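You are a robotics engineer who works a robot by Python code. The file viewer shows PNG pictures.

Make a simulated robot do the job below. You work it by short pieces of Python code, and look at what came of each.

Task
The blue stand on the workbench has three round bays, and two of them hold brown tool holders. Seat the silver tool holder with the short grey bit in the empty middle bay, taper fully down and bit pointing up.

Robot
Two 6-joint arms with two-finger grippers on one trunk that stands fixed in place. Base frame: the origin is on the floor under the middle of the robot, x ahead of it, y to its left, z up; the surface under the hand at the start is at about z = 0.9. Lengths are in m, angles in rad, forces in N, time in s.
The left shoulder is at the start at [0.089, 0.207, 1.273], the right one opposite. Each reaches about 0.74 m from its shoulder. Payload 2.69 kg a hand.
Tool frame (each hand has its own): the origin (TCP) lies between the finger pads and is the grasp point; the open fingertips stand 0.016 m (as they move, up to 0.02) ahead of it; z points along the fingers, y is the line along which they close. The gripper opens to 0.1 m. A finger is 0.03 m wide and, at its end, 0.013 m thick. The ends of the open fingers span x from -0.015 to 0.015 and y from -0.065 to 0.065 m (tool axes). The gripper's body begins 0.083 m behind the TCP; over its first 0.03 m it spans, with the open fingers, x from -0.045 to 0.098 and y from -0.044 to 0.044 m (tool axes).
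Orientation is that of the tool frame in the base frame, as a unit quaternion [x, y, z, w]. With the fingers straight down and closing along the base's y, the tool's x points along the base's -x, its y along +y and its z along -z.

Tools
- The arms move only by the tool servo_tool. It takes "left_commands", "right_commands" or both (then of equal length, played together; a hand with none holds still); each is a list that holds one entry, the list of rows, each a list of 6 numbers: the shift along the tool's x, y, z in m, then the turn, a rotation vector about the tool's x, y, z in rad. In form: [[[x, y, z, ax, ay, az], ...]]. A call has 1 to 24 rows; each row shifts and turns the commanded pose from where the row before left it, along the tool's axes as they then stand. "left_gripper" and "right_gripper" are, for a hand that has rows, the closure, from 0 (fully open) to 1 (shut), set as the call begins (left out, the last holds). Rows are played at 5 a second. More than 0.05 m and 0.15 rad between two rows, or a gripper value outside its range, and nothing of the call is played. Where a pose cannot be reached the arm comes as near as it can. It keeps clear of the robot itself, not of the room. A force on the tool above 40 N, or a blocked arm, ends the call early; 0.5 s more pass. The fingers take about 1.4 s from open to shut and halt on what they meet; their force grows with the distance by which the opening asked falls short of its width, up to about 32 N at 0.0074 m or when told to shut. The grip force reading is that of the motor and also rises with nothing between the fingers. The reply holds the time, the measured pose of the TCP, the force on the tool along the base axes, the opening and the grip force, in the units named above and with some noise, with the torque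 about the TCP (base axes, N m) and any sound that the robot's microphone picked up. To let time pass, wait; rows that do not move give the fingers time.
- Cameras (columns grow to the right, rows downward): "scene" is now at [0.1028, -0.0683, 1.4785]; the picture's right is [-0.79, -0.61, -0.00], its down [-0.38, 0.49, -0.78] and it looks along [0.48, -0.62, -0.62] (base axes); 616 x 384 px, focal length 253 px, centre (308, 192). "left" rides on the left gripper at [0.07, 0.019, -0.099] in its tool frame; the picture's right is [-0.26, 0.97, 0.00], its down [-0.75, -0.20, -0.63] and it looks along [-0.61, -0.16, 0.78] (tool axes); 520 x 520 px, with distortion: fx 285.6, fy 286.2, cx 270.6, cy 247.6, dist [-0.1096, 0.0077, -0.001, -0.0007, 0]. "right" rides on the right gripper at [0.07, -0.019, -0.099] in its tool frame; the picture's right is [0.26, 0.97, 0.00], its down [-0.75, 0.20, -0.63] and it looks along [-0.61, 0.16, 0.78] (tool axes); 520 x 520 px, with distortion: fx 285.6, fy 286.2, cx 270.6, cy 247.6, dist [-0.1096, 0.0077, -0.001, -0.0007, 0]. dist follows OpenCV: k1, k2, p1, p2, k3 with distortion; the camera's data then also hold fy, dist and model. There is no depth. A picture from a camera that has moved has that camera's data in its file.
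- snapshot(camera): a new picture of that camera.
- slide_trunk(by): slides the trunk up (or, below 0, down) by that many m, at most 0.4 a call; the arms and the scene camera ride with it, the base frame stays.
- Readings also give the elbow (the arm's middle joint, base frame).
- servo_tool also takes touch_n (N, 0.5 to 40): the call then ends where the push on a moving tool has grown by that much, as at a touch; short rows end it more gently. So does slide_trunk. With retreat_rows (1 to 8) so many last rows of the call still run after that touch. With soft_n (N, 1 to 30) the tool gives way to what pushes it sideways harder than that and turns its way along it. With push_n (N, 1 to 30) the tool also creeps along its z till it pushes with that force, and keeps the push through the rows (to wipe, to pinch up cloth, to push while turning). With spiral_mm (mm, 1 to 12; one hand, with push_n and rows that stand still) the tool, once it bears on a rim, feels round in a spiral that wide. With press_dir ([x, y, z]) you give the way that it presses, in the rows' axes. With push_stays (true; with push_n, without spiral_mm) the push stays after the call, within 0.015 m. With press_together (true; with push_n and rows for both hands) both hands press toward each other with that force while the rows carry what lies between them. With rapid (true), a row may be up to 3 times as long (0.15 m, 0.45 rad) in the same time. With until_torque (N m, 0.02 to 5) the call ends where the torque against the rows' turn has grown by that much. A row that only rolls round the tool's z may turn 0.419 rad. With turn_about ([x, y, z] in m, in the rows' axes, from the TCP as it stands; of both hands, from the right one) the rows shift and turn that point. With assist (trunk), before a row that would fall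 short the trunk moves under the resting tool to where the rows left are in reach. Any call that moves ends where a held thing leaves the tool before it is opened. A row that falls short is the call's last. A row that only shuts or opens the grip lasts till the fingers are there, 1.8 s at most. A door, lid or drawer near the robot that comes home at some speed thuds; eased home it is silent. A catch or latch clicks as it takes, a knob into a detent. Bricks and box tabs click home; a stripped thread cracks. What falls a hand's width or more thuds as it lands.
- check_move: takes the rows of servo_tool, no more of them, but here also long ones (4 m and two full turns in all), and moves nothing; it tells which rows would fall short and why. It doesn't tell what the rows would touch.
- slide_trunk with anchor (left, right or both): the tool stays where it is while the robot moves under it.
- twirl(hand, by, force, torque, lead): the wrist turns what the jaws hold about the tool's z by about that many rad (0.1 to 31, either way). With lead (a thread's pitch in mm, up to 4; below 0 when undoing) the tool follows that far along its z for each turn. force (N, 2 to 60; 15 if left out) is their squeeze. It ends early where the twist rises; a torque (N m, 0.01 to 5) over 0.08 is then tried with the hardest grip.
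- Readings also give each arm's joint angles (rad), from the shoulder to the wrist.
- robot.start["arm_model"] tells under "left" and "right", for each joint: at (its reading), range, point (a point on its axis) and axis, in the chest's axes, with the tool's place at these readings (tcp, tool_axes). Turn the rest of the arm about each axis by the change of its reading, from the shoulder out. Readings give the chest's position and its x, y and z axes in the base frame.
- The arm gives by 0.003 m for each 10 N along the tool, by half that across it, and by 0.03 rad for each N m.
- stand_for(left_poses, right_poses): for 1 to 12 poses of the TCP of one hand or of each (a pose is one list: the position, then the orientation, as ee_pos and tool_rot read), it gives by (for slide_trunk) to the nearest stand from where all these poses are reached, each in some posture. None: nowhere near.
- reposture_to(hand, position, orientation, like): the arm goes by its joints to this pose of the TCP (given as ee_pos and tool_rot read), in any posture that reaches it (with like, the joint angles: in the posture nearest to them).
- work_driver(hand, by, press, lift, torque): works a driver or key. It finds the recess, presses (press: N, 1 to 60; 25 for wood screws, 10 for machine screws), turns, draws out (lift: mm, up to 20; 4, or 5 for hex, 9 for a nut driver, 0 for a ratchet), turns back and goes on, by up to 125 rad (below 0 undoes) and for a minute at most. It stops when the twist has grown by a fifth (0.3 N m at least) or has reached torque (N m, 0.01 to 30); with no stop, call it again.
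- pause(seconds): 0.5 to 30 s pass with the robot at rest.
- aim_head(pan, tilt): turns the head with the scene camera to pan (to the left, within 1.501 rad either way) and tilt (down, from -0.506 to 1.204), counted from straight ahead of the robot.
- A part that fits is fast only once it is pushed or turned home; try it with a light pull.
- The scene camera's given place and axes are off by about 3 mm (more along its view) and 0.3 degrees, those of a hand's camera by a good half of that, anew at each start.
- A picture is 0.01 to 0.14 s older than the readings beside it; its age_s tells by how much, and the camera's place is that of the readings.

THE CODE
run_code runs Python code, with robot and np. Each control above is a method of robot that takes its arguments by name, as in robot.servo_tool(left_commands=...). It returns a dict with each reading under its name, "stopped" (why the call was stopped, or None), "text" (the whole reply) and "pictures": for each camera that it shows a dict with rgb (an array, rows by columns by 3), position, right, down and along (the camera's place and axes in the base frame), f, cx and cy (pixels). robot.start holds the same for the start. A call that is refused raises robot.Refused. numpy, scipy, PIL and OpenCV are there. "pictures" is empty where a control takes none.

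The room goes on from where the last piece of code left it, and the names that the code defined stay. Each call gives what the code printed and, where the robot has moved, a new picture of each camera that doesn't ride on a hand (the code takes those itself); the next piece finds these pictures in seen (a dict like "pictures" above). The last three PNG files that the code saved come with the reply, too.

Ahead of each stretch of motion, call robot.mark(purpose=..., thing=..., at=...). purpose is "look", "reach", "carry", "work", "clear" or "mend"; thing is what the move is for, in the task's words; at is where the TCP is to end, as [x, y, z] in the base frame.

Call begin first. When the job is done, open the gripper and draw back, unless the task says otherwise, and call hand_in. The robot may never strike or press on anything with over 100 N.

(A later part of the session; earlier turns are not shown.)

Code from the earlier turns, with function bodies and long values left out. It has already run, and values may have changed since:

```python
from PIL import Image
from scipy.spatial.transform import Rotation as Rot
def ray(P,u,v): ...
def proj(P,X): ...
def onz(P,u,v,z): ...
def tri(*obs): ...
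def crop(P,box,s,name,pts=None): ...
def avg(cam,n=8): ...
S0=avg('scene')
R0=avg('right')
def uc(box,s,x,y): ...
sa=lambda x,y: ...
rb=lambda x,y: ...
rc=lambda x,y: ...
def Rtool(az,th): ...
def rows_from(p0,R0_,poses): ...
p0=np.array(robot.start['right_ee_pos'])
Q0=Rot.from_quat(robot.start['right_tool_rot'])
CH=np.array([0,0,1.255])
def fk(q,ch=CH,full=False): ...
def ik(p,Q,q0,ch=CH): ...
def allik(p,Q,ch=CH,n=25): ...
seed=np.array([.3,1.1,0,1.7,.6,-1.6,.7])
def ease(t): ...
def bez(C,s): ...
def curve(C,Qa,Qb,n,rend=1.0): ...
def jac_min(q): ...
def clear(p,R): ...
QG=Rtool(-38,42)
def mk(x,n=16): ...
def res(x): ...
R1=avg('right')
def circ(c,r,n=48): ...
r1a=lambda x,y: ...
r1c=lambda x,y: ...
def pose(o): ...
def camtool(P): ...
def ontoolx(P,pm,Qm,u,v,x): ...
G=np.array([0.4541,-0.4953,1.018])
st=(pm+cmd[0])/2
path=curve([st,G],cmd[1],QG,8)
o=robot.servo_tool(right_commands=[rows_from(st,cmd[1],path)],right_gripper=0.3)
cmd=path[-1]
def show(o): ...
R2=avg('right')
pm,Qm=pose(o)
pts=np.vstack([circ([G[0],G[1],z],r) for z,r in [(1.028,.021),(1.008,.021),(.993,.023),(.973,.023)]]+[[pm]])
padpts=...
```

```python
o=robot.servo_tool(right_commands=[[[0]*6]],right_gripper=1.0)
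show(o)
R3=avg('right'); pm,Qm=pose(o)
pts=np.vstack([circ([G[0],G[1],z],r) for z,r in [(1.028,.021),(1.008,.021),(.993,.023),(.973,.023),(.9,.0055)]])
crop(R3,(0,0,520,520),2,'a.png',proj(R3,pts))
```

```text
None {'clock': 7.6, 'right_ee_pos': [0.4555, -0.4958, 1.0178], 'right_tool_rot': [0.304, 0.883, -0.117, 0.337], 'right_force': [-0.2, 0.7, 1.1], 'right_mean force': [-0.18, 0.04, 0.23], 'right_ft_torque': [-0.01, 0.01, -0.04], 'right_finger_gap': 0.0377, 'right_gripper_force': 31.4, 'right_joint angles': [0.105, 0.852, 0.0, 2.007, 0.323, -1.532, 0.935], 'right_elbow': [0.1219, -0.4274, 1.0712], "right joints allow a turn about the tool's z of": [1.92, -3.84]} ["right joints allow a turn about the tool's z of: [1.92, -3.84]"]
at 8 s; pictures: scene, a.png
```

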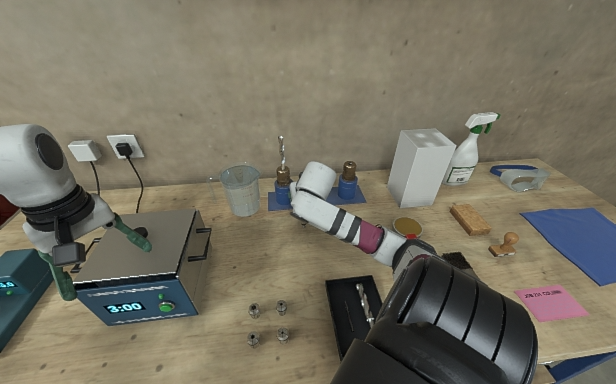

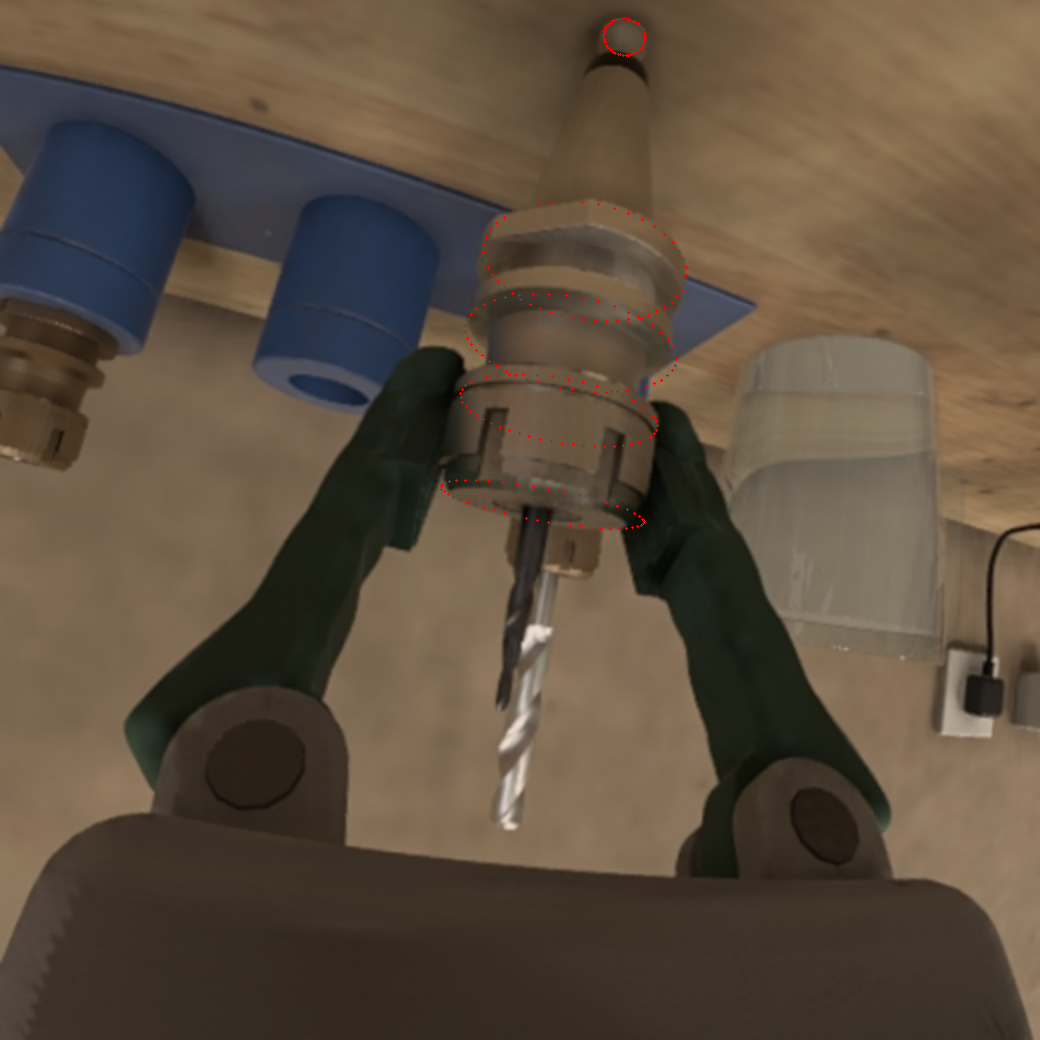

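```python
BAY=np.array([0.5055,-0.6331,0.9785])
HOV=np.array([BAY[0],BAY[1],1.113])
path=curve([G,G+[0,0,.09],G+[0,0,.15],HOV+[0,0,.035],HOV],QG,QG,16)
for p,Q in path: print(p.round(3),'stud z',round(p[2]-.118,3),'dist',round(np.linalg.norm((p-BAY)[:2]),3))
rows=rows_from(G,QG,path)
c=robot.check_move(right_commands=[rows])['text']; print(c)
if c.startswith('every'):
    robot.mark(purpose='carry',thing='silver tool holder',at=[BAY[0],BAY[1],1.024])
    o=robot.servo_tool(right_commands=[rows]); cmd=path[-1]; show(o)
    R4=avg('right'); pm,Qm=pose(o)
    dz=HOV[2]-G[2]
    pts=np.vstack([circ([BAY[0],BAY[1],z+dz],r) for z,r in [(1.028,.021),(.973,.023),(.9,.0055)]]+[circ(BAY,.0165),circ(BAY,.032)])
    crop(R4,(0,0,520,520),2,'a.png',proj(R4,pts))
    crop(R4,(230,0,400,130),7,'b.png',proj(R4,pts))
```

```text
[ 0.454 -0.495  1.02 ] stud z 0.902 dist 0.147
[ 0.454 -0.495  1.027] stud z 0.909 dist 0.147
[ 0.454 -0.495  1.039] stud z 0.921 dist 0.147
[ 0.454 -0.496  1.054] stud z 0.936 dist 0.146
[ 0.455 -0.498  1.073] stud z 0.955 dist 0.145
[ 0.457 -0.502  1.094] stud z 0.976 dist 0.14
[ 0.46  -0.512  1.114] stud z 0.996 dist 0.129
[ 0.467 -0.529  1.13 ] stud z 1.012 dist 0.111
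[ 0.475 -0.55   1.139] stud z 1.021 dist 0.089
[ 0.483 -0.572  1.142] stud z 1.024 dist 0.066
[ 0.49  -0.592  1.14 ] stud z 1.022 dist 0.044
[ 0.496 -0.609  1.135] stud z 1.017 dist 0.026
[ 0.501 -0.622  1.129] stud z 1.011 dist 0.012
[ 0.504 -0.63   1.122] stud z 1.004 dist 0.003
[ 0.505 -0.633  1.115] stud z 0.997 dist 0.0
[ 0.505 -0.633  1.113] stud z 0.995 dist 0.0
every row is in reach
stopped in row 7 (right hand): the held thing left the tool; the commanded pose is now the measured one {'clock': 9.3, 'right_ee_pos': [0.4583, -0.5065, 1.1047], 'right_tool_rot': [0.304, 0.883, -0.117, 0.336], 'right_force': [0.5, -0.1, 0.1], 'right_ft_torque': [0.01, 0.03, 0.01], 'right_finger_gap': 0.0001, 'right_gripper_force': 7.9, 'right_joint angles': [0.185, 1.166, 0.0, 2.087, 0.625, -1.616, 1.086], 'right_elbow': [0.1362, -0.4731, 1.1503], "right joints allow a turn about the tool's z of": [1.92, -4.014]} ["right joints allow a turn about the tool's z of: [1.92, -4.014]", 'heard: thud', 'stopped in row 7 (right hand): the held thing left the tool; the commanded pose is now the measured one']
at 10 s; pictures: scene, a.png, b.png
```

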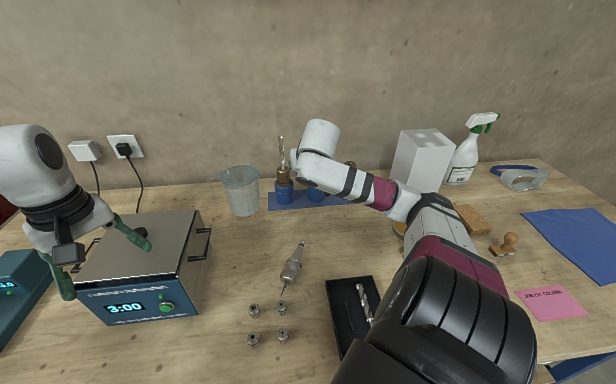

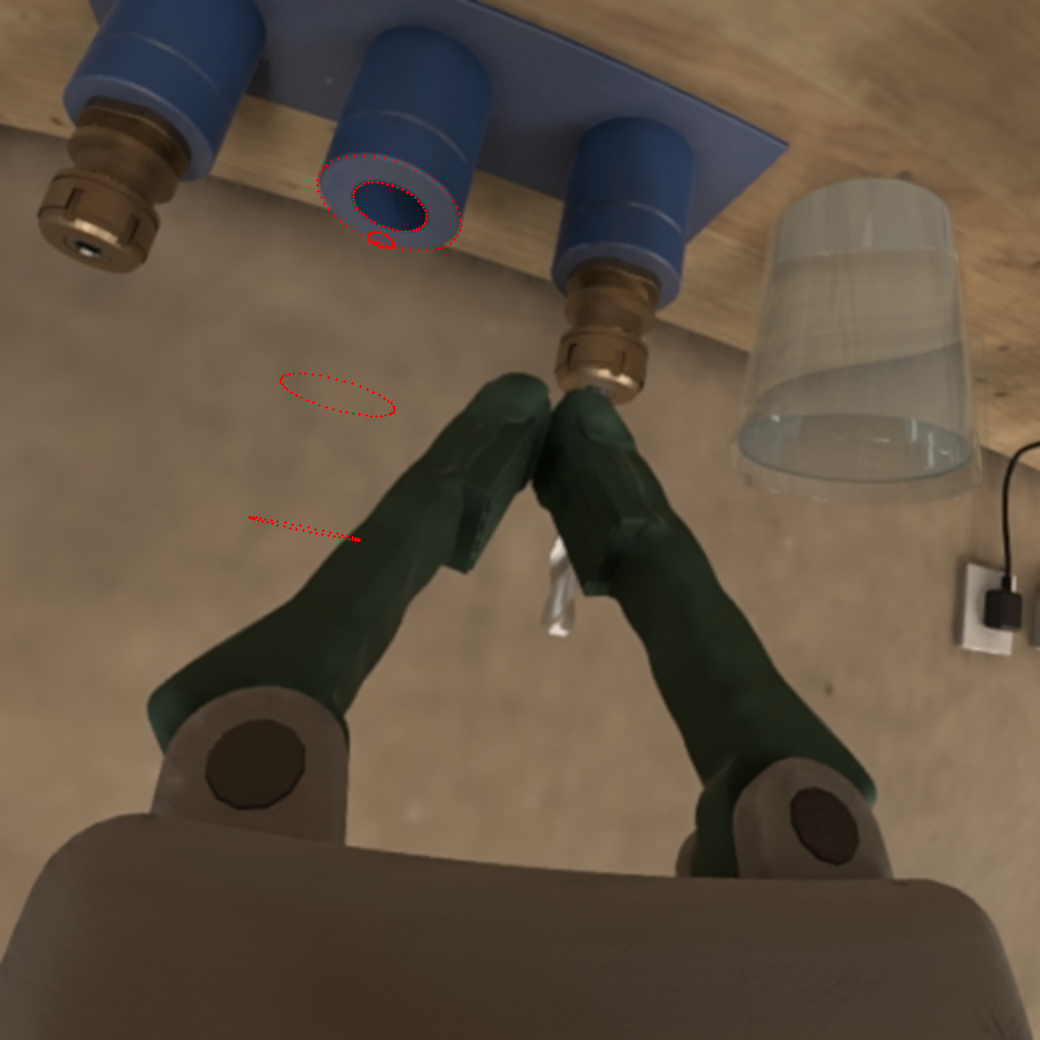

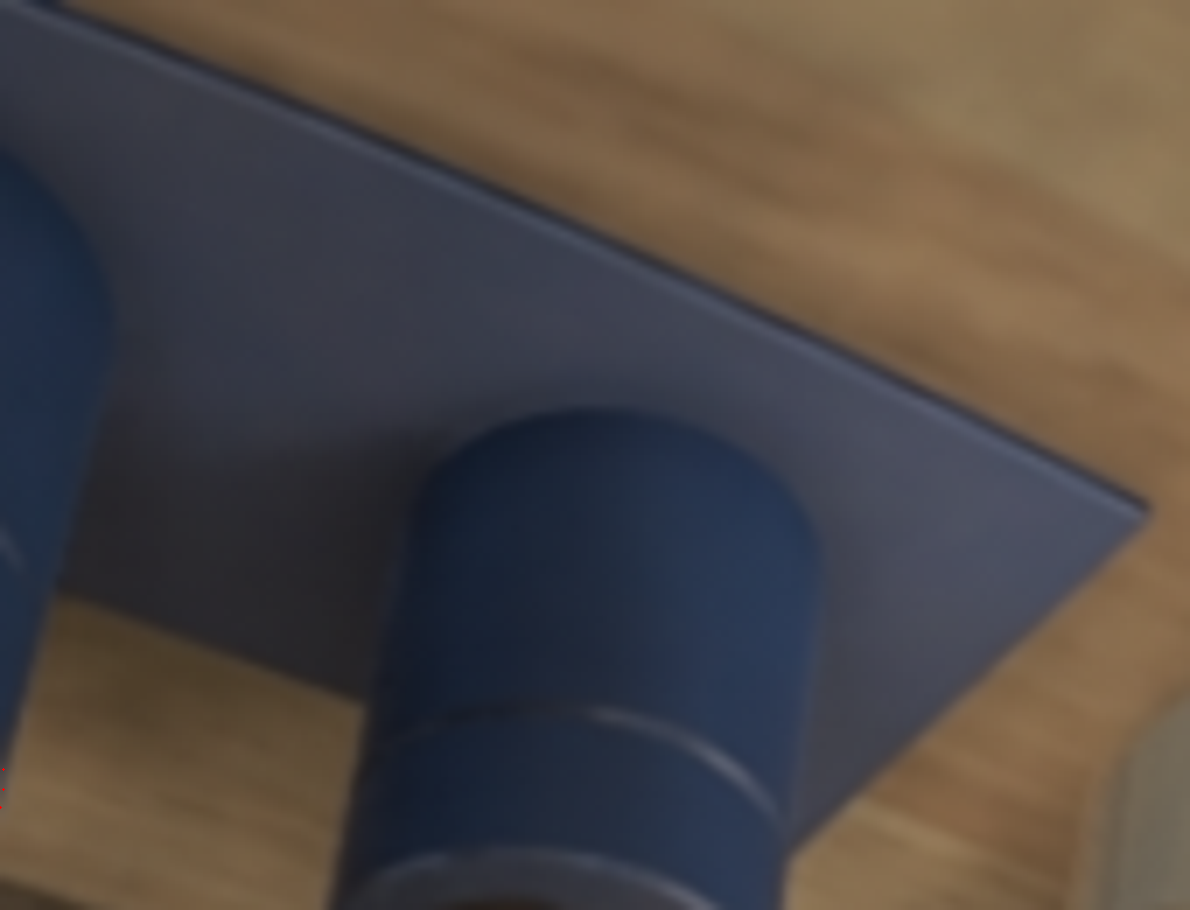

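```python
S2=avg('scene')
a=Image.fromarray(S0['rgb']).crop((230,220,350,360)).resize((720,840),Image.BICUBIC)
b=Image.fromarray(S2['rgb']).crop((230,220,350,360)).resize((720,840),Image.BICUBIC)
Image.fromarray(np.hstack([a,b])).save('a.png')
crop(S2,(265,230,325,310),14,'b.png')
crop(R3,(180,140,380,320),6,'c.png')
print(o['text'])
```

```text
clock: 9.3
left_ee_pos: [0.5234, -0.0654, 1.1241]
left_tool_rot: [0.0, 1.0, 0.0, 0.0]
left_force: [-0.5, -0.5, -1.2]
left_ft_torque: [-0.01, 0.01, 0.0]
left_finger_gap: 0.1
left_gripper_force: 0.1
left_joint angles: [1.538, -0.103, 0.0, 0.586, -2.854, 1.99, -2.604]
left_elbow: [0.3542, 0.0951, 1.2569]
right_ee_pos: [0.4583, -0.5065, 1.1047]
right_tool_rot: [0.304, 0.883, -0.117, 0.336]
right_force: [0.5, -0.1, 0.1]
right_ft_torque: [0.01, 0.03, 0.01]
right_finger_gap: 0.0001
right_gripper_force: 7.9
right_joint angles: [0.185, 1.166, 0.0, 2.087, 0.625, -1.616, 1.086]
right_elbow: [0.1362, -0.4731, 1.1503]
right joints allow a turn about the tool's z of: [1.92, -4.014]
trunk travel left (down, up): [-0.813, 0.127]
chest position: [-0.0001, 0.0005, 1.255]
chest axes: [[1.0, 0.0, -0.0001], [0.0, 1.0, -0.0001], [0.0001, 0.0001, 1.0]]
head pan, tilt: [-0.913, 0.674]
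heard: thud
stopped in row 7 (right hand): the held thing left the tool; the commanded pose is now the measured one
at 11 s; pictures: a.png, b.png, c.png
```

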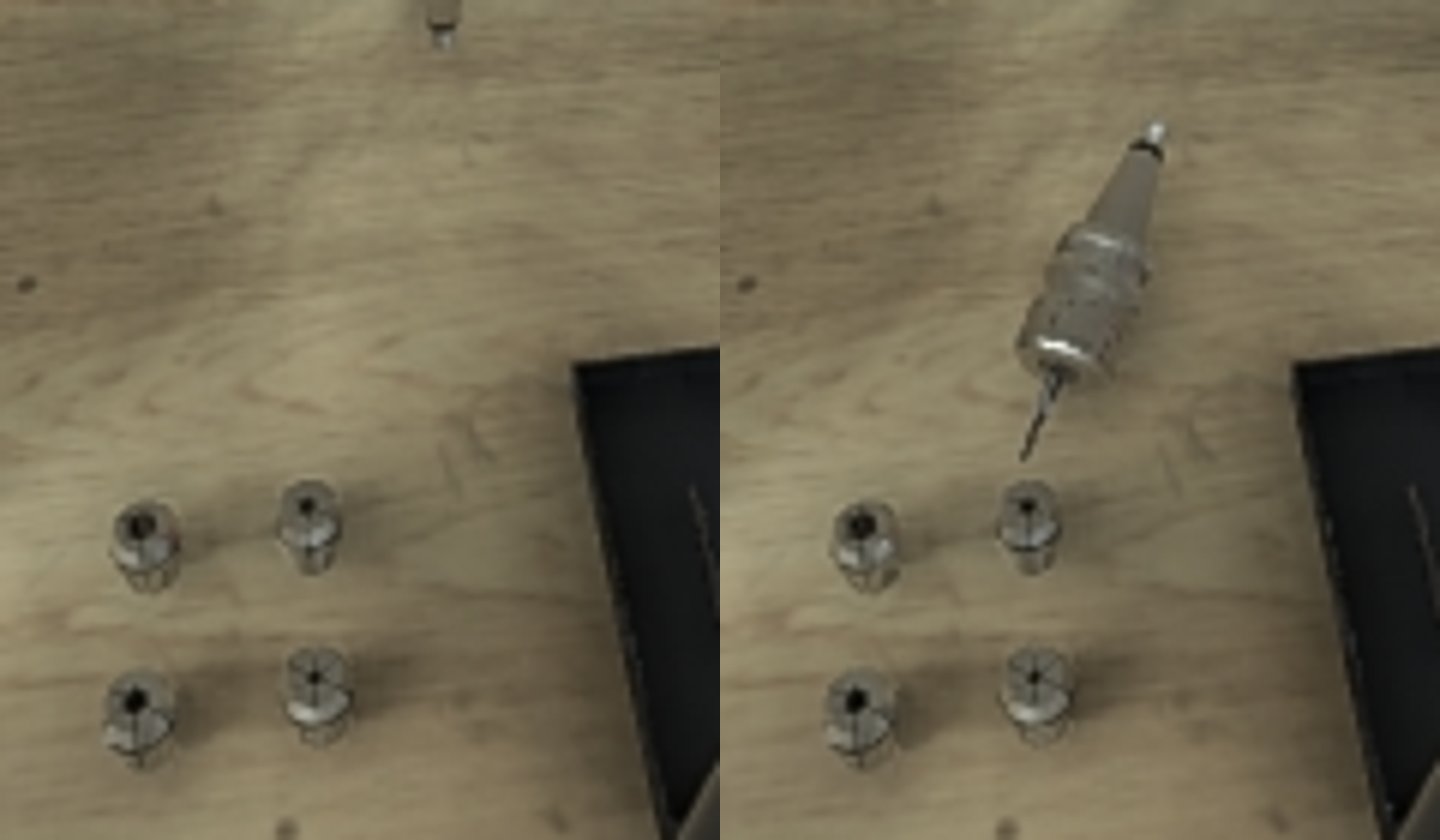

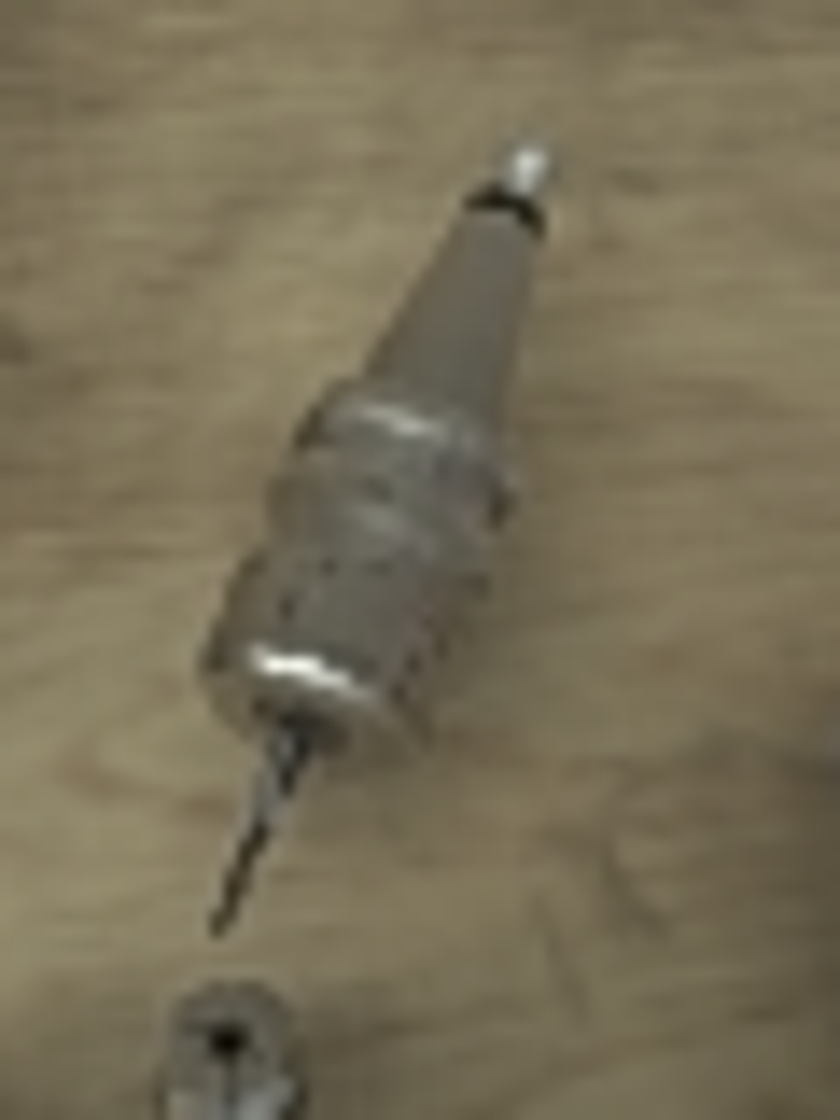

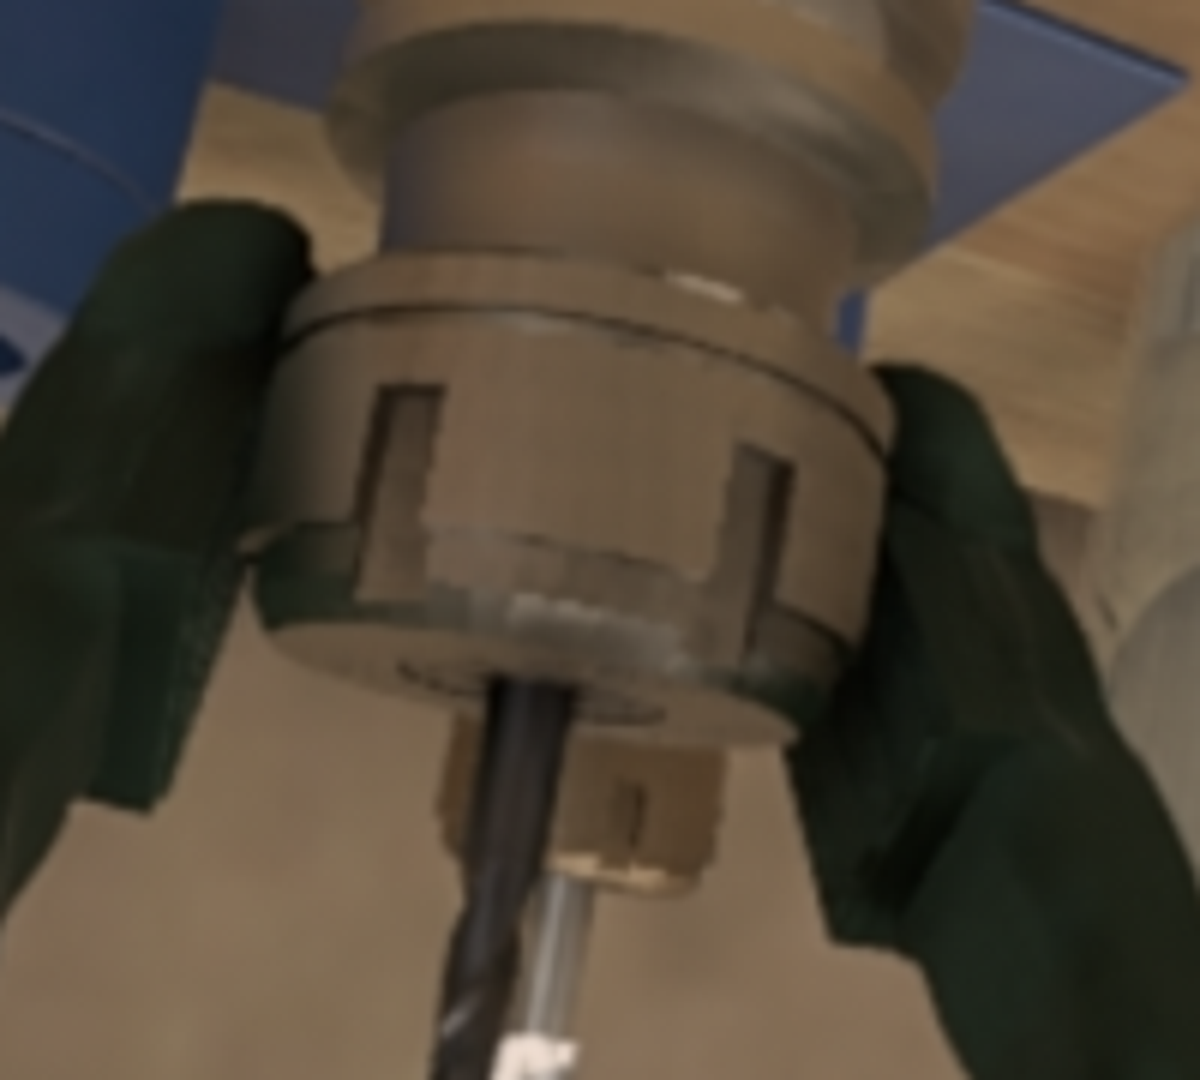

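```python
sb=lambda x,y:uc((265,230),14,x,y)
stud=onz(S2,*sb(533,148),0.929); nut=onz(S2,*sb(300,722),0.922); tip=onz(S2,*sb(215,937),0.92); tb=onz(S2,*sb(503,222),.927)
print(stud,tb,nut,tip,np.linalg.norm(nut-stud),np.linalg.norm(tip-stud))
b=(tip-stud)/np.linalg.norm(tip-stud); azh=np.degrees(np.arctan2(-b[1],-b[0])); print(azh)
G2=nut-0.039*b; print(G2)
flip=Rot.from_rotvec([0,0,np.pi])
for dzt in [0,.06,.12]:
    ch=CH+[0,0,dzt]
    for tg in [0,10,20,30]:
        Qa=Rtool(azh,tg); za=Qa.apply([0,0,1])
        print('trunk',dzt,'tg',tg)
        for n,p,Q,sd in [('pre',G2-.09*za,Qa,seed),('G',G2,Qa,seed),('up',G2+[0,0,.08],Qa,seed)]+[(f'B{az} {h}',BAY+[0,0,h],Rtool(az,90-tg)*flip,np.array([.2,.9,0,1.4,0,-.7,-2.1])) for az in(-45,-60) for h in(.12,.017)]:
            q,e=ik(p,Q,sd,ch); print('    ',n,q.round(2),round(e,4),fk(q,ch,True)[2][3].round(2),round(jac_min(q),3))
```

```text
[ 0.4027 -0.4311  0.929 ] [ 0.3966 -0.414   0.927 ] [ 0.3576 -0.3095  0.922 ] [ 0.3432 -0.2719  0.92  ] 0.12984271458502136 0.17016664240950233
-69.52669484151544
[ 0.3712 -0.346   0.9241]
trunk 0 tg 0
     pre [ 0.2   1.03  0.    2.31  1.3  -2.01  2.  ] 0.0247 [ 0.14 -0.46  1.12] 0.06
     G [ 0.11  0.63  0.    2.09  0.77 -2.01  1.6 ] 0.0281 [ 0.13 -0.38  1.03] 0.078
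     up [ 0.18  1.    0.    2.3   1.26 -2.01  1.96] 0.0262 [ 0.14 -0.45  1.11] 0.061
     B-45 0.12 [ 0.13  0.87  0.    1.29 -0.8  -0.61 -1.46] 0.0 [ 0.13 -0.43  1.07] 0.056
     B-45 0.017 [ 0.18  0.76  0.    0.86 -1.53 -0.48 -0.74] 0.0 [ 0.15 -0.41  1.05] 0.04
     B-60 0.12 [ 0.28  0.74  0.    1.22 -0.84 -0.89 -1.58] 0.0 [ 0.17 -0.4   1.06] 0.077
     B-60 0.017 [ 0.31  0.63  0.    0.79 -1.31 -0.74 -1.06] 0.0 [ 0.18 -0.38  1.04] 0.053
trunk 0 tg 10
     pre [ 0.13  1.06  0.    2.47  1.19 -2.01  2.05] 0.0519 [ 0.13 -0.46  1.12] 0.045
     G [ 0.11  0.33  0.    2.04  0.19 -2.01  1.32] 0.0372 [ 0.13 -0.3   0.99] 0.084
     up [ 0.11  1.02  0.    2.4   1.11 -2.01  1.96] 0.0481 [ 0.12 -0.46  1.11] 0.049
     B-45 0.12 [ 0.14  0.91  0.    1.44 -0.35 -0.76 -1.84] 0.0 [ 0.13 -0.44  1.08] 0.084
     B-45 0.017 [ 0.16  0.74  0.    1.04 -0.89 -0.47 -1.39] 0.0 [ 0.14 -0.4   1.05] 0.04
     B-60 0.12 [ 0.31  0.78  0.    1.34 -0.53 -1.02 -1.83] 0.0 [ 0.18 -0.41  1.07] 0.092
     B-60 0.017 [ 0.29  0.64  0.    0.97 -0.89 -0.77 -1.46] 0.0 [ 0.18 -0.38  1.04] 0.062
trunk 0 tg 20
     pre [ 0.06  1.05  0.    2.51  1.04 -2.01  2.  ] 0.0852 [ 0.11 -0.46  1.11] 0.038
     G [ 0.14  0.11  0.    2.03 -0.27 -2.01  1.11] 0.0163 [ 0.14 -0.24  0.98] 0.092
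     up [ 0.04  1.02  0.    2.48  0.95 -2.01  1.92] 0.0718 [ 0.11 -0.46  1.11] 0.038
     B-45 0.12 [ 0.18  0.97  0.    1.53 -0.03 -0.93 -2.05] 0.0 [ 0.14 -0.45  1.1 ] 0.109
     B-45 0.017 [ 0.17  0.76  0.    1.22 -0.34 -0.64 -1.91] 0.0 [ 0.14 -0.41  1.06] 0.072
     B-60 0.12 [ 0.35  0.83  0.    1.41 -0.26 -1.17 -2.  ] 0.0 [ 0.19 -0.42  1.09] 0.103
     B-60 0.017 [ 0.31  0.67  0.    1.11 -0.52 -0.88 -1.78] 0.0 [ 0.18 -0.38  1.05] 0.079
trunk 0 tg 30
     pre [ 0.24 -0.26  0.    2.18 -0.91 -2.01  0.74] 0.0201 [ 0.16 -0.13  0.99] 0.081
     G [ 0.13 -0.01  0.    2.01 -0.53 -1.91  1.01] 0.0 [ 0.14 -0.21  0.97] 0.1
     up [ 0.22 -0.07  0.    2.14 -0.71 -2.01  0.86] 0.0359 [ 0.16 -0.19  0.98] 0.09
     B-45 0.12 [ 0.25  1.04  0.    1.54  0.24 -1.1  -2.19] 0.0 [ 0.15 -0.46  1.12] 0.099
     B-45 0.017 [ 0.22  0.82  0.    1.3   0.01 -0.83 -2.17] 0.0 [ 0.15 -0.42  1.07] 0.103
     B-60 0.12 [ 0.42  0.89  0.    1.42 -0.02 -1.31 -2.11] 0.0 [ 0.2  -0.42  1.1 ] 0.1
     B-60 0.017 [ 0.35  0.72  0.    1.19 -0.23 -1.03 -1.99] 0.0 [ 0.19 -0.39  1.06] 0.092
trunk 0.06 tg 0
     pre [ 0.11  0.79  0.    2.19  0.99 -2.01  1.76] 0.0311 [ 0.13 -0.42  1.12] 0.069
     G [ 0.14  0.38  0.    1.89  0.42 -2.    1.38] 0.0 [ 0.14 -0.32  1.05] 0.096
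     up [ 0.11  0.74  0.    2.16  0.92 -2.01  1.71] 0.0309 [ 0.13 -0.41  1.11] 0.072
     B-45 0.12 [ 0.14  0.79  0.    1.05 -1.19 -0.51 -1.08] 0.0 [ 0.14 -0.42  1.12] 0.043
     B-45 0.017 [ 0.3   0.71  0.    0.49 -2.05 -0.54 -0.23] 0.0 [ 0.18 -0.39  1.12] 0.034
     B-60 0.12 [ 0.28  0.67  0.    1.   -1.09 -0.79 -1.31] 0.0 [ 0.18 -0.39  1.11] 0.063
     B-60 0.017 [ 0.45  0.6   0.    0.32 -1.74 -0.73 -0.56] 0.0 [ 0.22 -0.36  1.12] 0.027
trunk 0.06 tg 10
     pre [ 0.03  0.69  0.    2.28  0.72 -2.01  1.66] 0.06 [ 0.11 -0.39  1.09] 0.06
     G [ 0.12  0.23  0.    1.91  0.07 -1.96  1.26] 0.0 [ 0.13 -0.28  1.04] 0.099
     up [ 0.07  0.55  0.    2.15  0.51 -2.01  1.5 ] 0.0496 [ 0.12 -0.36  1.07] 0.07
     B-45 0.12 [ 0.14  0.8   0.    1.24 -0.61 -0.59 -1.66] 0.0 [ 0.14 -0.42  1.12] 0.058
     B-45 0.017 [ 0.23  0.71  0.    0.7  -1.54 -0.36 -0.73] 0.0 [ 0.16 -0.4   1.11] 0.029
     B-60 0.12 [ 0.29  0.69  0.    1.16 -0.71 -0.87 -1.65] 0.0 [ 0.18 -0.39  1.11] 0.076
     B-60 0.017 [ 0.36  0.59  0.    0.62 -1.25 -0.64 -1.05] 0.0 [ 0.2  -0.36  1.1 ] 0.041
trunk 0.06 tg 20
     pre [ 0.14 -0.09  0.    2.1  -0.53 -2.01  0.97] 0.0305 [ 0.14 -0.18  1.04] 0.089
     G [ 0.09  0.09  0.    1.89 -0.25 -1.85  1.15] 0.0 [ 0.12 -0.24  1.03] 0.108
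     up [ 0.15  0.09  0.    2.06 -0.31 -2.01  1.09] 0.0308 [ 0.14 -0.23  1.04] 0.091
     B-45 0.12 [ 0.17  0.84  0.    1.37 -0.19 -0.77 -2.  ] 0.0 [ 0.14 -0.42  1.13] 0.092
     B-45 0.017 [ 0.22  0.68  0.    0.9  -0.7  -0.41 -1.6 ] 0.0 [ 0.16 -0.39  1.1 ] 0.035
     B-60 0.12 [ 0.31  0.73  0.    1.26 -0.4  -1.01 -1.89] 0.0 [ 0.18 -0.4   1.12] 0.092
     B-60 0.017 [ 0.35  0.6   0.    0.81 -0.77 -0.69 -1.52] 0.0 [ 0.2  -0.37  1.1 ] 0.052
trunk 0.06 tg 30
     pre [ 0.14 -0.21  0.    2.08 -0.76 -1.91  0.89] 0.0 [ 0.13 -0.15  1.04] 0.091
     G [ 0.05 -0.03  0.    1.84 -0.53 -1.68  1.11] 0.0 [ 0.11 -0.2   1.03] 0.115
     up [ 0.17  0.01  0.    2.06 -0.53 -2.    0.98] 0.0 [ 0.15 -0.21  1.04] 0.095
     B-45 0.12 [ 0.22  0.91  0.    1.43  0.1  -0.96 -2.19] 0.0 [ 0.15 -0.43  1.15] 0.11
     B-45 0.017 [ 0.25  0.71  0.    1.07 -0.15 -0.62 -2.1 ] 0.0 [ 0.17 -0.39  1.11] 0.075
     B-60 0.12 [ 0.37  0.79  0.    1.31 -0.14 -1.16 -2.05] 0.0 [ 0.19 -0.41  1.14] 0.1
     B-60 0.017 [ 0.37  0.63  0.    0.94 -0.38 -0.82 -1.86] 0.0 [ 0.2  -0.37  1.11] 0.07
trunk 0.12 tg 0
     pre [ 0.12  0.48  0.    1.98  0.55 -2.01  1.46] 0.0165 [ 0.13 -0.34  1.12] 0.088
     G [ 0.11  0.3   0.    1.68  0.31 -1.78  1.28] 0.0 [ 0.13 -0.3   1.11] 0.124
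     up [ 0.13  0.44  0.    1.95  0.5  -2.01  1.43] 0.0109 [ 0.14 -0.33  1.12] 0.091
     B-45 0.12 [ 0.2   0.74  0.    0.77 -1.67 -0.48 -0.6 ] 0.0 [ 0.15 -0.4   1.17] 0.04
     B-45 0.017 [ 0.48  0.67  0.    0.04 -2.42 -0.71  0.13] 0.021 [ 0.23 -0.38  1.19] 0.0
     B-60 0.12 [ 0.33  0.62  0.    0.69 -1.41 -0.73 -0.94] 0.0 [ 0.19 -0.37  1.17] 0.048
     B-60 0.017 [ 0.52  0.57  0.    0.03 -1.98 -0.77 -0.26] 0.028 [ 0.24 -0.35  1.18] 0.004
trunk 0.12 tg 10
     pre [ 0.11  0.18  0.    1.99  0.01 -2.01  1.24] 0.0174 [ 0.13 -0.26  1.1 ] 0.091
     G [ 0.08  0.18  0.    1.7   0.02 -1.72  1.23] 0.0 [ 0.12 -0.26  1.1 ] 0.124
     up [ 0.13  0.25  0.    1.96  0.1  -2.01  1.27] 0.0071 [ 0.14 -0.28  1.1 ] 0.092
     B-45 0.12 [ 0.17  0.73  0.    0.95 -1.05 -0.42 -1.23] 0.0 [ 0.14 -0.4   1.17] 0.035
     B-45 0.017 [ 0.51  0.7   0.    0.05 -2.48 -0.51  0.17] 0.0012 [ 0.23 -0.38  1.2 ] 0.0
     B-60 0.12 [ 0.31  0.62  0.    0.89 -0.97 -0.73 -1.37] 0.0 [ 0.18 -0.37  1.16] 0.056
     B-60 0.017 [ 0.55  0.59  0.    0.03 -1.87 -0.61 -0.36] 0.0089 [ 0.25 -0.35  1.19] 0.005
trunk 0.12 tg 20
     pre [ 0.1  -0.03  0.    1.99 -0.38 -1.94  1.08] 0.0 [ 0.13 -0.2   1.09] 0.098
     G [ 0.05  0.06  0.    1.68 -0.26 -1.6   1.2 ] 0.0 [ 0.11 -0.23  1.09] 0.125
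     up [ 0.11  0.1   0.    1.95 -0.24 -1.93  1.14] 0.0 [ 0.13 -0.24  1.09] 0.101
     B-45 0.12 [ 0.18  0.73  0.    1.15 -0.41 -0.58 -1.86] 0.0 [ 0.15 -0.4   1.17] 0.062
     B-45 0.017 [ 0.34  0.71  0.    0.42 -1.84 -0.22 -0.43] 0.0 [ 0.19 -0.39  1.18] 0.015
     B-60 0.12 [ 0.31  0.65  0.    1.04 -0.58 -0.83 -1.72] 0.0 [ 0.19 -0.38  1.17] 0.072
     B-60 0.017 [ 0.49  0.58  0.    0.26 -1.39 -0.47 -0.85] 0.0 [ 0.23 -0.36  1.18] 0.017
trunk 0.12 tg 30
     pre [ 0.02 -0.23  0.    1.92 -0.72 -1.69  1.02] 0.0 [ 0.1  -0.15  1.1 ] 0.104
     G [ 0.01 -0.04  0.    1.62 -0.53 -1.45  1.23] 0.0 [ 0.1  -0.2   1.09] 0.12
     up [ 0.07 -0.03  0.    1.9  -0.53 -1.75  1.08] 0.0 [ 0.12 -0.2   1.09] 0.11
     B-45 0.12 [ 0.22  0.79  0.    1.25 -0.03 -0.78 -2.16] 0.0 [ 0.16 -0.41  1.18] 0.097
     B-45 0.017 [ 0.34  0.63  0.    0.65 -0.5  -0.31 -1.81] 0.0 [ 0.19 -0.37  1.17] 0.025
     B-60 0.12 [ 0.35  0.69  0.    1.13 -0.27 -0.97 -1.96] 0.0 [ 0.19 -0.39  1.18] 0.087
     B-60 0.017 [ 0.47  0.57  0.    0.49 -0.71 -0.52 -1.52] 0.0 [ 0.23 -0.35  1.18] 0.029
at 11 s; pictures: none, as the robot has not moved
```

```python
qn=np.array(o['right_joint angles']); pn,Qn=pose(o)
for dzt in [.08,.09,.1]:
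    ch=CH+[0,0,dzt]
    for tg in [10,15]:
        Qa=Rtool(azh,tg); za=Qa.apply([0,0,1])
        print('trunk',dzt,'tg',tg)
        for n,p,Q,sd in [('now',pn,Qn,qn),('pre',G2+[0,0,.065]-.03*b,Qa,seed),('G',G2,Qa,seed),('up',G2+[0,0,.03],Qa,seed)]+[(f'B{az} {h}',BAY+[0,0,h],Rtool(az,90-tg)*flip,np.array([.2,.9,0,1.4,0,-.7,-2.1])) for az in(-50,-57) for h in(.105,.015)]:
            q,e=ik(p,Q,sd,ch); print('    ',n,q.round(2),round(e,4),fk(q,ch,True)[2][3].round(2),round(jac_min(q),3))
print(onz(S2,326,281,.92),onz(S2,372,276,.92),onz(S2,198,314,.9),onz(S2,211,247,.9))
```

```text
trunk 0.08 tg 10
     now [ 0.11  0.9   0.    1.98  0.37 -1.51  0.94] 0.0 [ 0.13 -0.44  1.16] 0.083
     pre [ 0.15  0.43  0.    1.97  0.31 -2.01  1.36] 0.0158 [ 0.14 -0.33  1.08] 0.088
     G [ 0.1   0.21  0.    1.84  0.05 -1.88  1.25] 0.0 [ 0.13 -0.27  1.06] 0.108
     up [ 0.13  0.24  0.    1.94  0.09 -2.    1.27] 0.0 [ 0.14 -0.28  1.06] 0.094
     B-50 0.105 [ 0.19  0.71  0.    1.08 -0.82 -0.6  -1.49] 0.0 [ 0.15 -0.4   1.13] 0.053
     B-50 0.015 [ 0.31  0.66  0.    0.54 -1.63 -0.44 -0.65] 0.0 [ 0.18 -0.38  1.13] 0.03
     B-57 0.105 [ 0.26  0.67  0.    1.04 -0.84 -0.73 -1.51] 0.0 [ 0.17 -0.38  1.13] 0.062
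     B-57 0.015 [ 0.38  0.61  0.    0.48 -1.48 -0.56 -0.8 ] 0.0 [ 0.2  -0.37  1.13] 0.032
trunk 0.08 tg 15
     now [ 0.11  0.9   0.    1.98  0.37 -1.51  0.94] 0.0 [ 0.13 -0.44  1.16] 0.083
     pre [ 0.15  0.33  0.    1.97  0.09 -2.01  1.27] 0.0115 [ 0.14 -0.3   1.07] 0.09
     G [ 0.09  0.14  0.    1.84 -0.11 -1.83  1.2 ] 0.0 [ 0.12 -0.25  1.05] 0.111
     up [ 0.12  0.17  0.    1.93 -0.08 -1.96  1.2 ] 0.0 [ 0.13 -0.26  1.06] 0.099
     B-50 0.105 [ 0.2   0.72  0.    1.16 -0.58 -0.67 -1.72] 0.0 [ 0.15 -0.4   1.13] 0.065
     B-50 0.015 [ 0.29  0.65  0.    0.64 -1.3  -0.4  -0.98] 0.0 [ 0.18 -0.38  1.13] 0.028
     B-57 0.105 [ 0.27  0.68  0.    1.11 -0.64 -0.79 -1.69] 0.0 [ 0.17 -0.39  1.13] 0.071
     B-57 0.015 [ 0.35  0.6   0.    0.59 -1.2  -0.54 -1.08] 0.0 [ 0.2  -0.37  1.12] 0.035
trunk 0.09 tg 10
     now [ 0.1   0.87  0.    1.96  0.34 -1.49  0.93] 0.0 [ 0.12 -0.43  1.16] 0.087
     pre [ 0.15  0.41  0.    1.95  0.27 -2.01  1.34] 0.009 [ 0.14 -0.32  1.09] 0.09
     G [ 0.09  0.2   0.    1.81  0.04 -1.84  1.24] 0.0 [ 0.13 -0.27  1.07] 0.112
     up [ 0.12  0.23  0.    1.91  0.07 -1.96  1.26] 0.0 [ 0.13 -0.28  1.07] 0.099
     B-50 0.105 [ 0.2   0.7   0.    1.03 -0.88 -0.57 -1.43] 0.0 [ 0.15 -0.39  1.14] 0.049
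     B-50 0.015 [ 0.34  0.66  0.    0.45 -1.76 -0.45 -0.51] 0.0 [ 0.19 -0.38  1.14] 0.027
     B-57 0.105 [ 0.26  0.66  0.    0.99 -0.89 -0.71 -1.45] 0.0 [ 0.17 -0.38  1.13] 0.059
     B-57 0.015 [ 0.41  0.61  0.    0.38 -1.6  -0.55 -0.67] 0.0 [ 0.21 -0.37  1.14] 0.027
trunk 0.09 tg 15
     now [ 0.1   0.87  0.    1.96  0.34 -1.49  0.93] 0.0 [ 0.12 -0.43  1.16] 0.087
     pre [ 0.15  0.32  0.    1.95  0.08 -2.01  1.26] 0.004 [ 0.14 -0.3   1.08] 0.092
     G [ 0.08  0.14  0.    1.8  -0.11 -1.79  1.2 ] 0.0 [ 0.12 -0.25  1.06] 0.115
     up [ 0.11  0.16  0.    1.9  -0.09 -1.92  1.2 ] 0.0 [ 0.13 -0.26  1.07] 0.103
     B-50 0.105 [ 0.2   0.71  0.    1.12 -0.62 -0.63 -1.67] 0.0 [ 0.15 -0.4   1.14] 0.06
     B-50 0.015 [ 0.31  0.65  0.    0.56 -1.44 -0.39 -0.83] 0.0 [ 0.18 -0.38  1.14] 0.026
     B-57 0.105 [ 0.27  0.67  0.    1.07 -0.68 -0.76 -1.64] 0.0 [ 0.17 -0.38  1.14] 0.067
     B-57 0.015 [ 0.38  0.6   0.    0.51 -1.31 -0.52 -0.96] 0.0 [ 0.2  -0.37  1.14] 0.03
trunk 0.1 tg 10
     now [ 0.1   0.84  0.    1.94  0.31 -1.47  0.91] 0.0 [ 0.12 -0.43  1.17] 0.091
     pre [ 0.15  0.38  0.    1.93  0.24 -2.01  1.32] 0.002 [ 0.14 -0.32  1.1 ] 0.092
     G [ 0.09  0.2   0.    1.77  0.03 -1.8   1.24] 0.0 [ 0.12 -0.27  1.08] 0.116
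     up [ 0.11  0.22  0.    1.88  0.06 -1.92  1.25] 0.0 [ 0.13 -0.27  1.08] 0.103
     B-50 0.105 [ 0.21  0.69  0.    0.98 -0.95 -0.55 -1.36] 0.0 [ 0.16 -0.39  1.14] 0.046
     B-50 0.015 [ 0.38  0.66  0.    0.35 -1.91 -0.46 -0.37] 0.0 [ 0.2  -0.38  1.16] 0.024
     B-57 0.105 [ 0.27  0.65  0.    0.94 -0.94 -0.68 -1.39] 0.0 [ 0.17 -0.38  1.14] 0.055
     B-57 0.015 [ 0.46  0.61  0.    0.24 -1.76 -0.56 -0.51] 0.0 [ 0.22 -0.36  1.16] 0.019
trunk 0.1 tg 15
     now [ 0.1   0.84  0.    1.94  0.31 -1.47  0.91] 0.0 [ 0.12 -0.43  1.17] 0.091
     pre [ 0.15  0.31  0.    1.93  0.07 -1.99  1.26] 0.0 [ 0.14 -0.3   1.09] 0.095
     G [ 0.07  0.13  0.    1.77 -0.12 -1.75  1.21] 0.0 [ 0.12 -0.25  1.07] 0.118
     up [ 0.1   0.15  0.    1.87 -0.1  -1.87  1.2 ] 0.0 [ 0.13 -0.25  1.07] 0.107
     B-50 0.105 [ 0.21  0.7   0.    1.07 -0.68 -0.6  -1.62] 0.0 [ 0.16 -0.39  1.15] 0.055
     B-50 0.015 [ 0.34  0.65  0.    0.47 -1.6  -0.38 -0.68] 0.0 [ 0.19 -0.38  1.15] 0.024
     B-57 0.105 [ 0.27  0.65  0.    1.03 -0.72 -0.73 -1.6 ] 0.0 [ 0.17 -0.38  1.14] 0.063
     B-57 0.015 [ 0.41  0.6   0.    0.41 -1.44 -0.5  -0.83] 0.0 [ 0.21 -0.36  1.15] 0.026
[ 0.281  -0.3708  0.92  ] [ 0.1979 -0.4526  0.92  ] [ 0.4711 -0.1335  0.9   ] [ 0.6111 -0.2687  0.9   ]
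at 11 s; pictures: none, as the robot has not moved
```

```python
TG=17
Qa=Rtool(azh,TG); QB=Rtool(-52,90-TG)*flip
print(robot.stand_for(right_poses=[[*G2,*Qa.as_quat()],[*(BAY+[0,0,.015]),*QB.as_quat()]])['text'])
robot.mark(purpose='mend',thing='silver tool holder',at=G2.tolist())
o=robot.slide_trunk(by=0.08,anchor='right'); print(o['text'])
S3=avg('scene')
def holder_pts(stud,b,prof=[(0,.0055),(.023,.0088),(.073,.023),(.093,.023),(.108,.021),(.126,.021),(.167,.002)],n=24):
    u=np.cross(b,[0.3,0.5,0.8]);u/=np.linalg.norm(u);v=np.cross(b,u);a=np.linspace(0,2*np.pi,n,endpoint=False)
    return np.vstack([stud+s*b+r*(np.outer(np.cos(a),u)+np.outer(np.sin(a),v)) for s,r in prof])
c=proj(S3,G2)[0].astype(int); box=(c[0]-30,c[1]-40,c[0]+30,c[1]+40)
crop(S3,box,14,'a.png',proj(S3,holder_pts(nut-.128*b,b)))
```

```text
by: 0.0
clock: 12.3
left_ee_pos: [0.5236, -0.065, 1.2038]
left_tool_rot: [0.0, 1.0, 0.0, 0.0]
left_force: [-0.3, -0.7, -0.2]
left_ft_torque: [0.01, -0.02, -0.02]
left_finger_gap: 0.1
left_gripper_force: 0.1
left_joint angles: [1.546, -0.101, 0.0, 0.579, -2.85, 1.991, -2.602]
left_elbow: [0.3522, 0.0951, 1.3346]
right_ee_pos: [0.4595, -0.5067, 1.1037]
right_tool_rot: [0.305, 0.883, -0.117, 0.337]
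right_force: [-0.1, -1.0, -0.5]
right_ft_torque: [0.0, 0.02, -0.02]
right_finger_gap: 0.0001
right_gripper_force: 30.0
right_joint angles: [0.113, 0.901, 0.0, 1.983, 0.367, -1.515, 0.944]
right_elbow: [0.1257, -0.4337, 1.1591]
trunk travel left (down, up): [-0.893, 0.047]
chest position: [-0.0002, -0.0001, 1.3338]
chest axes: [[1.0, 0.0, -0.0003], [0.0, 1.0, 0.0003], [0.0003, -0.0003, 1.0]]
head pan, tilt: [-0.913, 0.674]
at 12 s; pictures: scene, a.png
```

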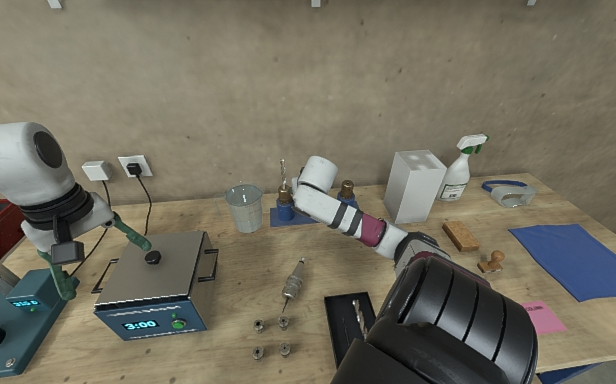

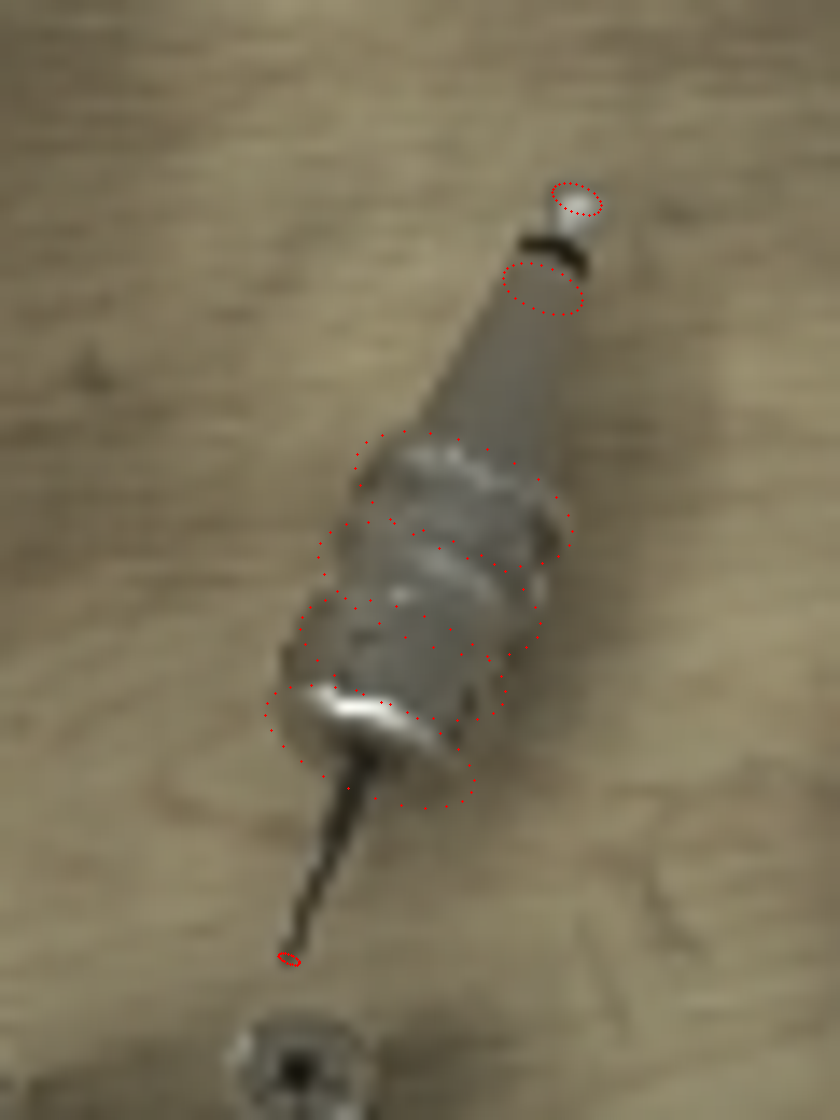

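```python
CH2=np.array([0,0,1.334])
qn=np.array(o['right_joint angles']); pn,Qn=pose(o)
bh=np.array([b[0],b[1],0]);bh/=np.linalg.norm(bh)
PRE2=G2+[0,0,.058]-.012*bh; Qp=Rtool(azh,21)
path=curve([pn,PRE2+[0,0,.04]-.07*bh,PRE2],Qn,Qp,14)
q=qn
for p,Q in path:
    q,e=ik(p,Q,q,CH2); print(p.round(3),q.round(2),round(e,4),fk(q,CH2,True)[2][3].round(2))
rows=rows_from(pn,Qn,path)
c=robot.check_move(right_commands=[rows_from(pn,Qn,path+[(G2,Qa)])])['text']; print(c)
if c.startswith('every'):
    o=robot.servo_tool(right_commands=[rows],right_gripper=0.2); cmd=path[-1]; show(o)
    R5=avg('right'); pm,Qm=pose(o)
    crop(R5,(0,0,520,520),2,'a.png',proj(R5,holder_pts(nut-.128*b,b)))
```

```text
[ 0.458 -0.505  1.102] [ 0.12  0.89  0.    1.98  0.36 -1.52  0.94] 0.0 [ 0.13 -0.43  1.16]
[ 0.455 -0.5    1.097] [ 0.12  0.86  0.    1.99  0.34 -1.55  0.95] 0.0 [ 0.13 -0.43  1.15]
[ 0.449 -0.492  1.089] [ 0.12  0.82  0.    2.01  0.31 -1.6   0.97] 0.0 [ 0.13 -0.42  1.14]
[ 0.442 -0.481  1.079] [ 0.12  0.75  0.    2.02  0.26 -1.66  0.99] 0.0 [ 0.13 -0.41  1.13]
[ 0.433 -0.468  1.067] [ 0.13  0.68  0.    2.04  0.21 -1.73  1.  ] 0.0 [ 0.13 -0.39  1.12]
[ 0.424 -0.453  1.054] [ 0.13  0.6   0.    2.04  0.14 -1.79  1.02] 0.0 [ 0.14 -0.37  1.1 ]
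[ 0.414 -0.436  1.04 ] [ 0.14  0.51  0.    2.05  0.07 -1.85  1.04] 0.0 [ 0.14 -0.35  1.09]
[ 0.404 -0.42   1.026] [ 0.14  0.43  0.    2.04  0.   -1.9   1.05] 0.0 [ 0.14 -0.33  1.08]
[ 0.396 -0.403  1.014] [ 0.14  0.35  0.    2.03 -0.06 -1.93  1.07] 0.0 [ 0.14 -0.31  1.07]
[ 0.389 -0.388  1.003] [ 0.14  0.28  0.    2.02 -0.11 -1.96  1.09] 0.0 [ 0.14 -0.29  1.06]
[ 0.383 -0.376  0.994] [ 0.14  0.23  0.    2.   -0.15 -1.97  1.11] 0.0 [ 0.14 -0.28  1.06]
[ 0.379 -0.366  0.987] [ 0.14  0.19  0.    1.99 -0.18 -1.98  1.13] 0.0 [ 0.14 -0.26  1.06]
[ 0.376 -0.359  0.983] [ 0.14  0.17  0.    1.99 -0.2  -1.99  1.14] 0.0 [ 0.14 -0.26  1.06]
[ 0.375 -0.357  0.982] [ 0.14  0.16  0.    1.98 -0.21 -1.99  1.15] 0.0 [ 0.14 -0.25  1.06]
every row is in reach
None {'clock': 15.4, 'right_ee_pos': [0.375, -0.3561, 0.9834], 'right_tool_rot': [0.561, 0.807, -0.106, 0.15], 'right_force': [0.0, 1.3, -0.1], 'right_ft_torque': [0.0, -0.02, -0.01], 'right_finger_gap': 0.08, 'right_gripper_force': 0.1, 'right_joint angles': [0.145, 0.152, 0.0, 1.986, -0.218, -1.998, 1.14], 'right_elbow': [0.1406, -0.2551, 1.0539], "right joints allow a turn about the tool's z of": [1.745, -4.014]} ["right joints allow a turn about the tool's z of: [1.745, -4.014]"]
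at 15 s; pictures: scene, a.png
```

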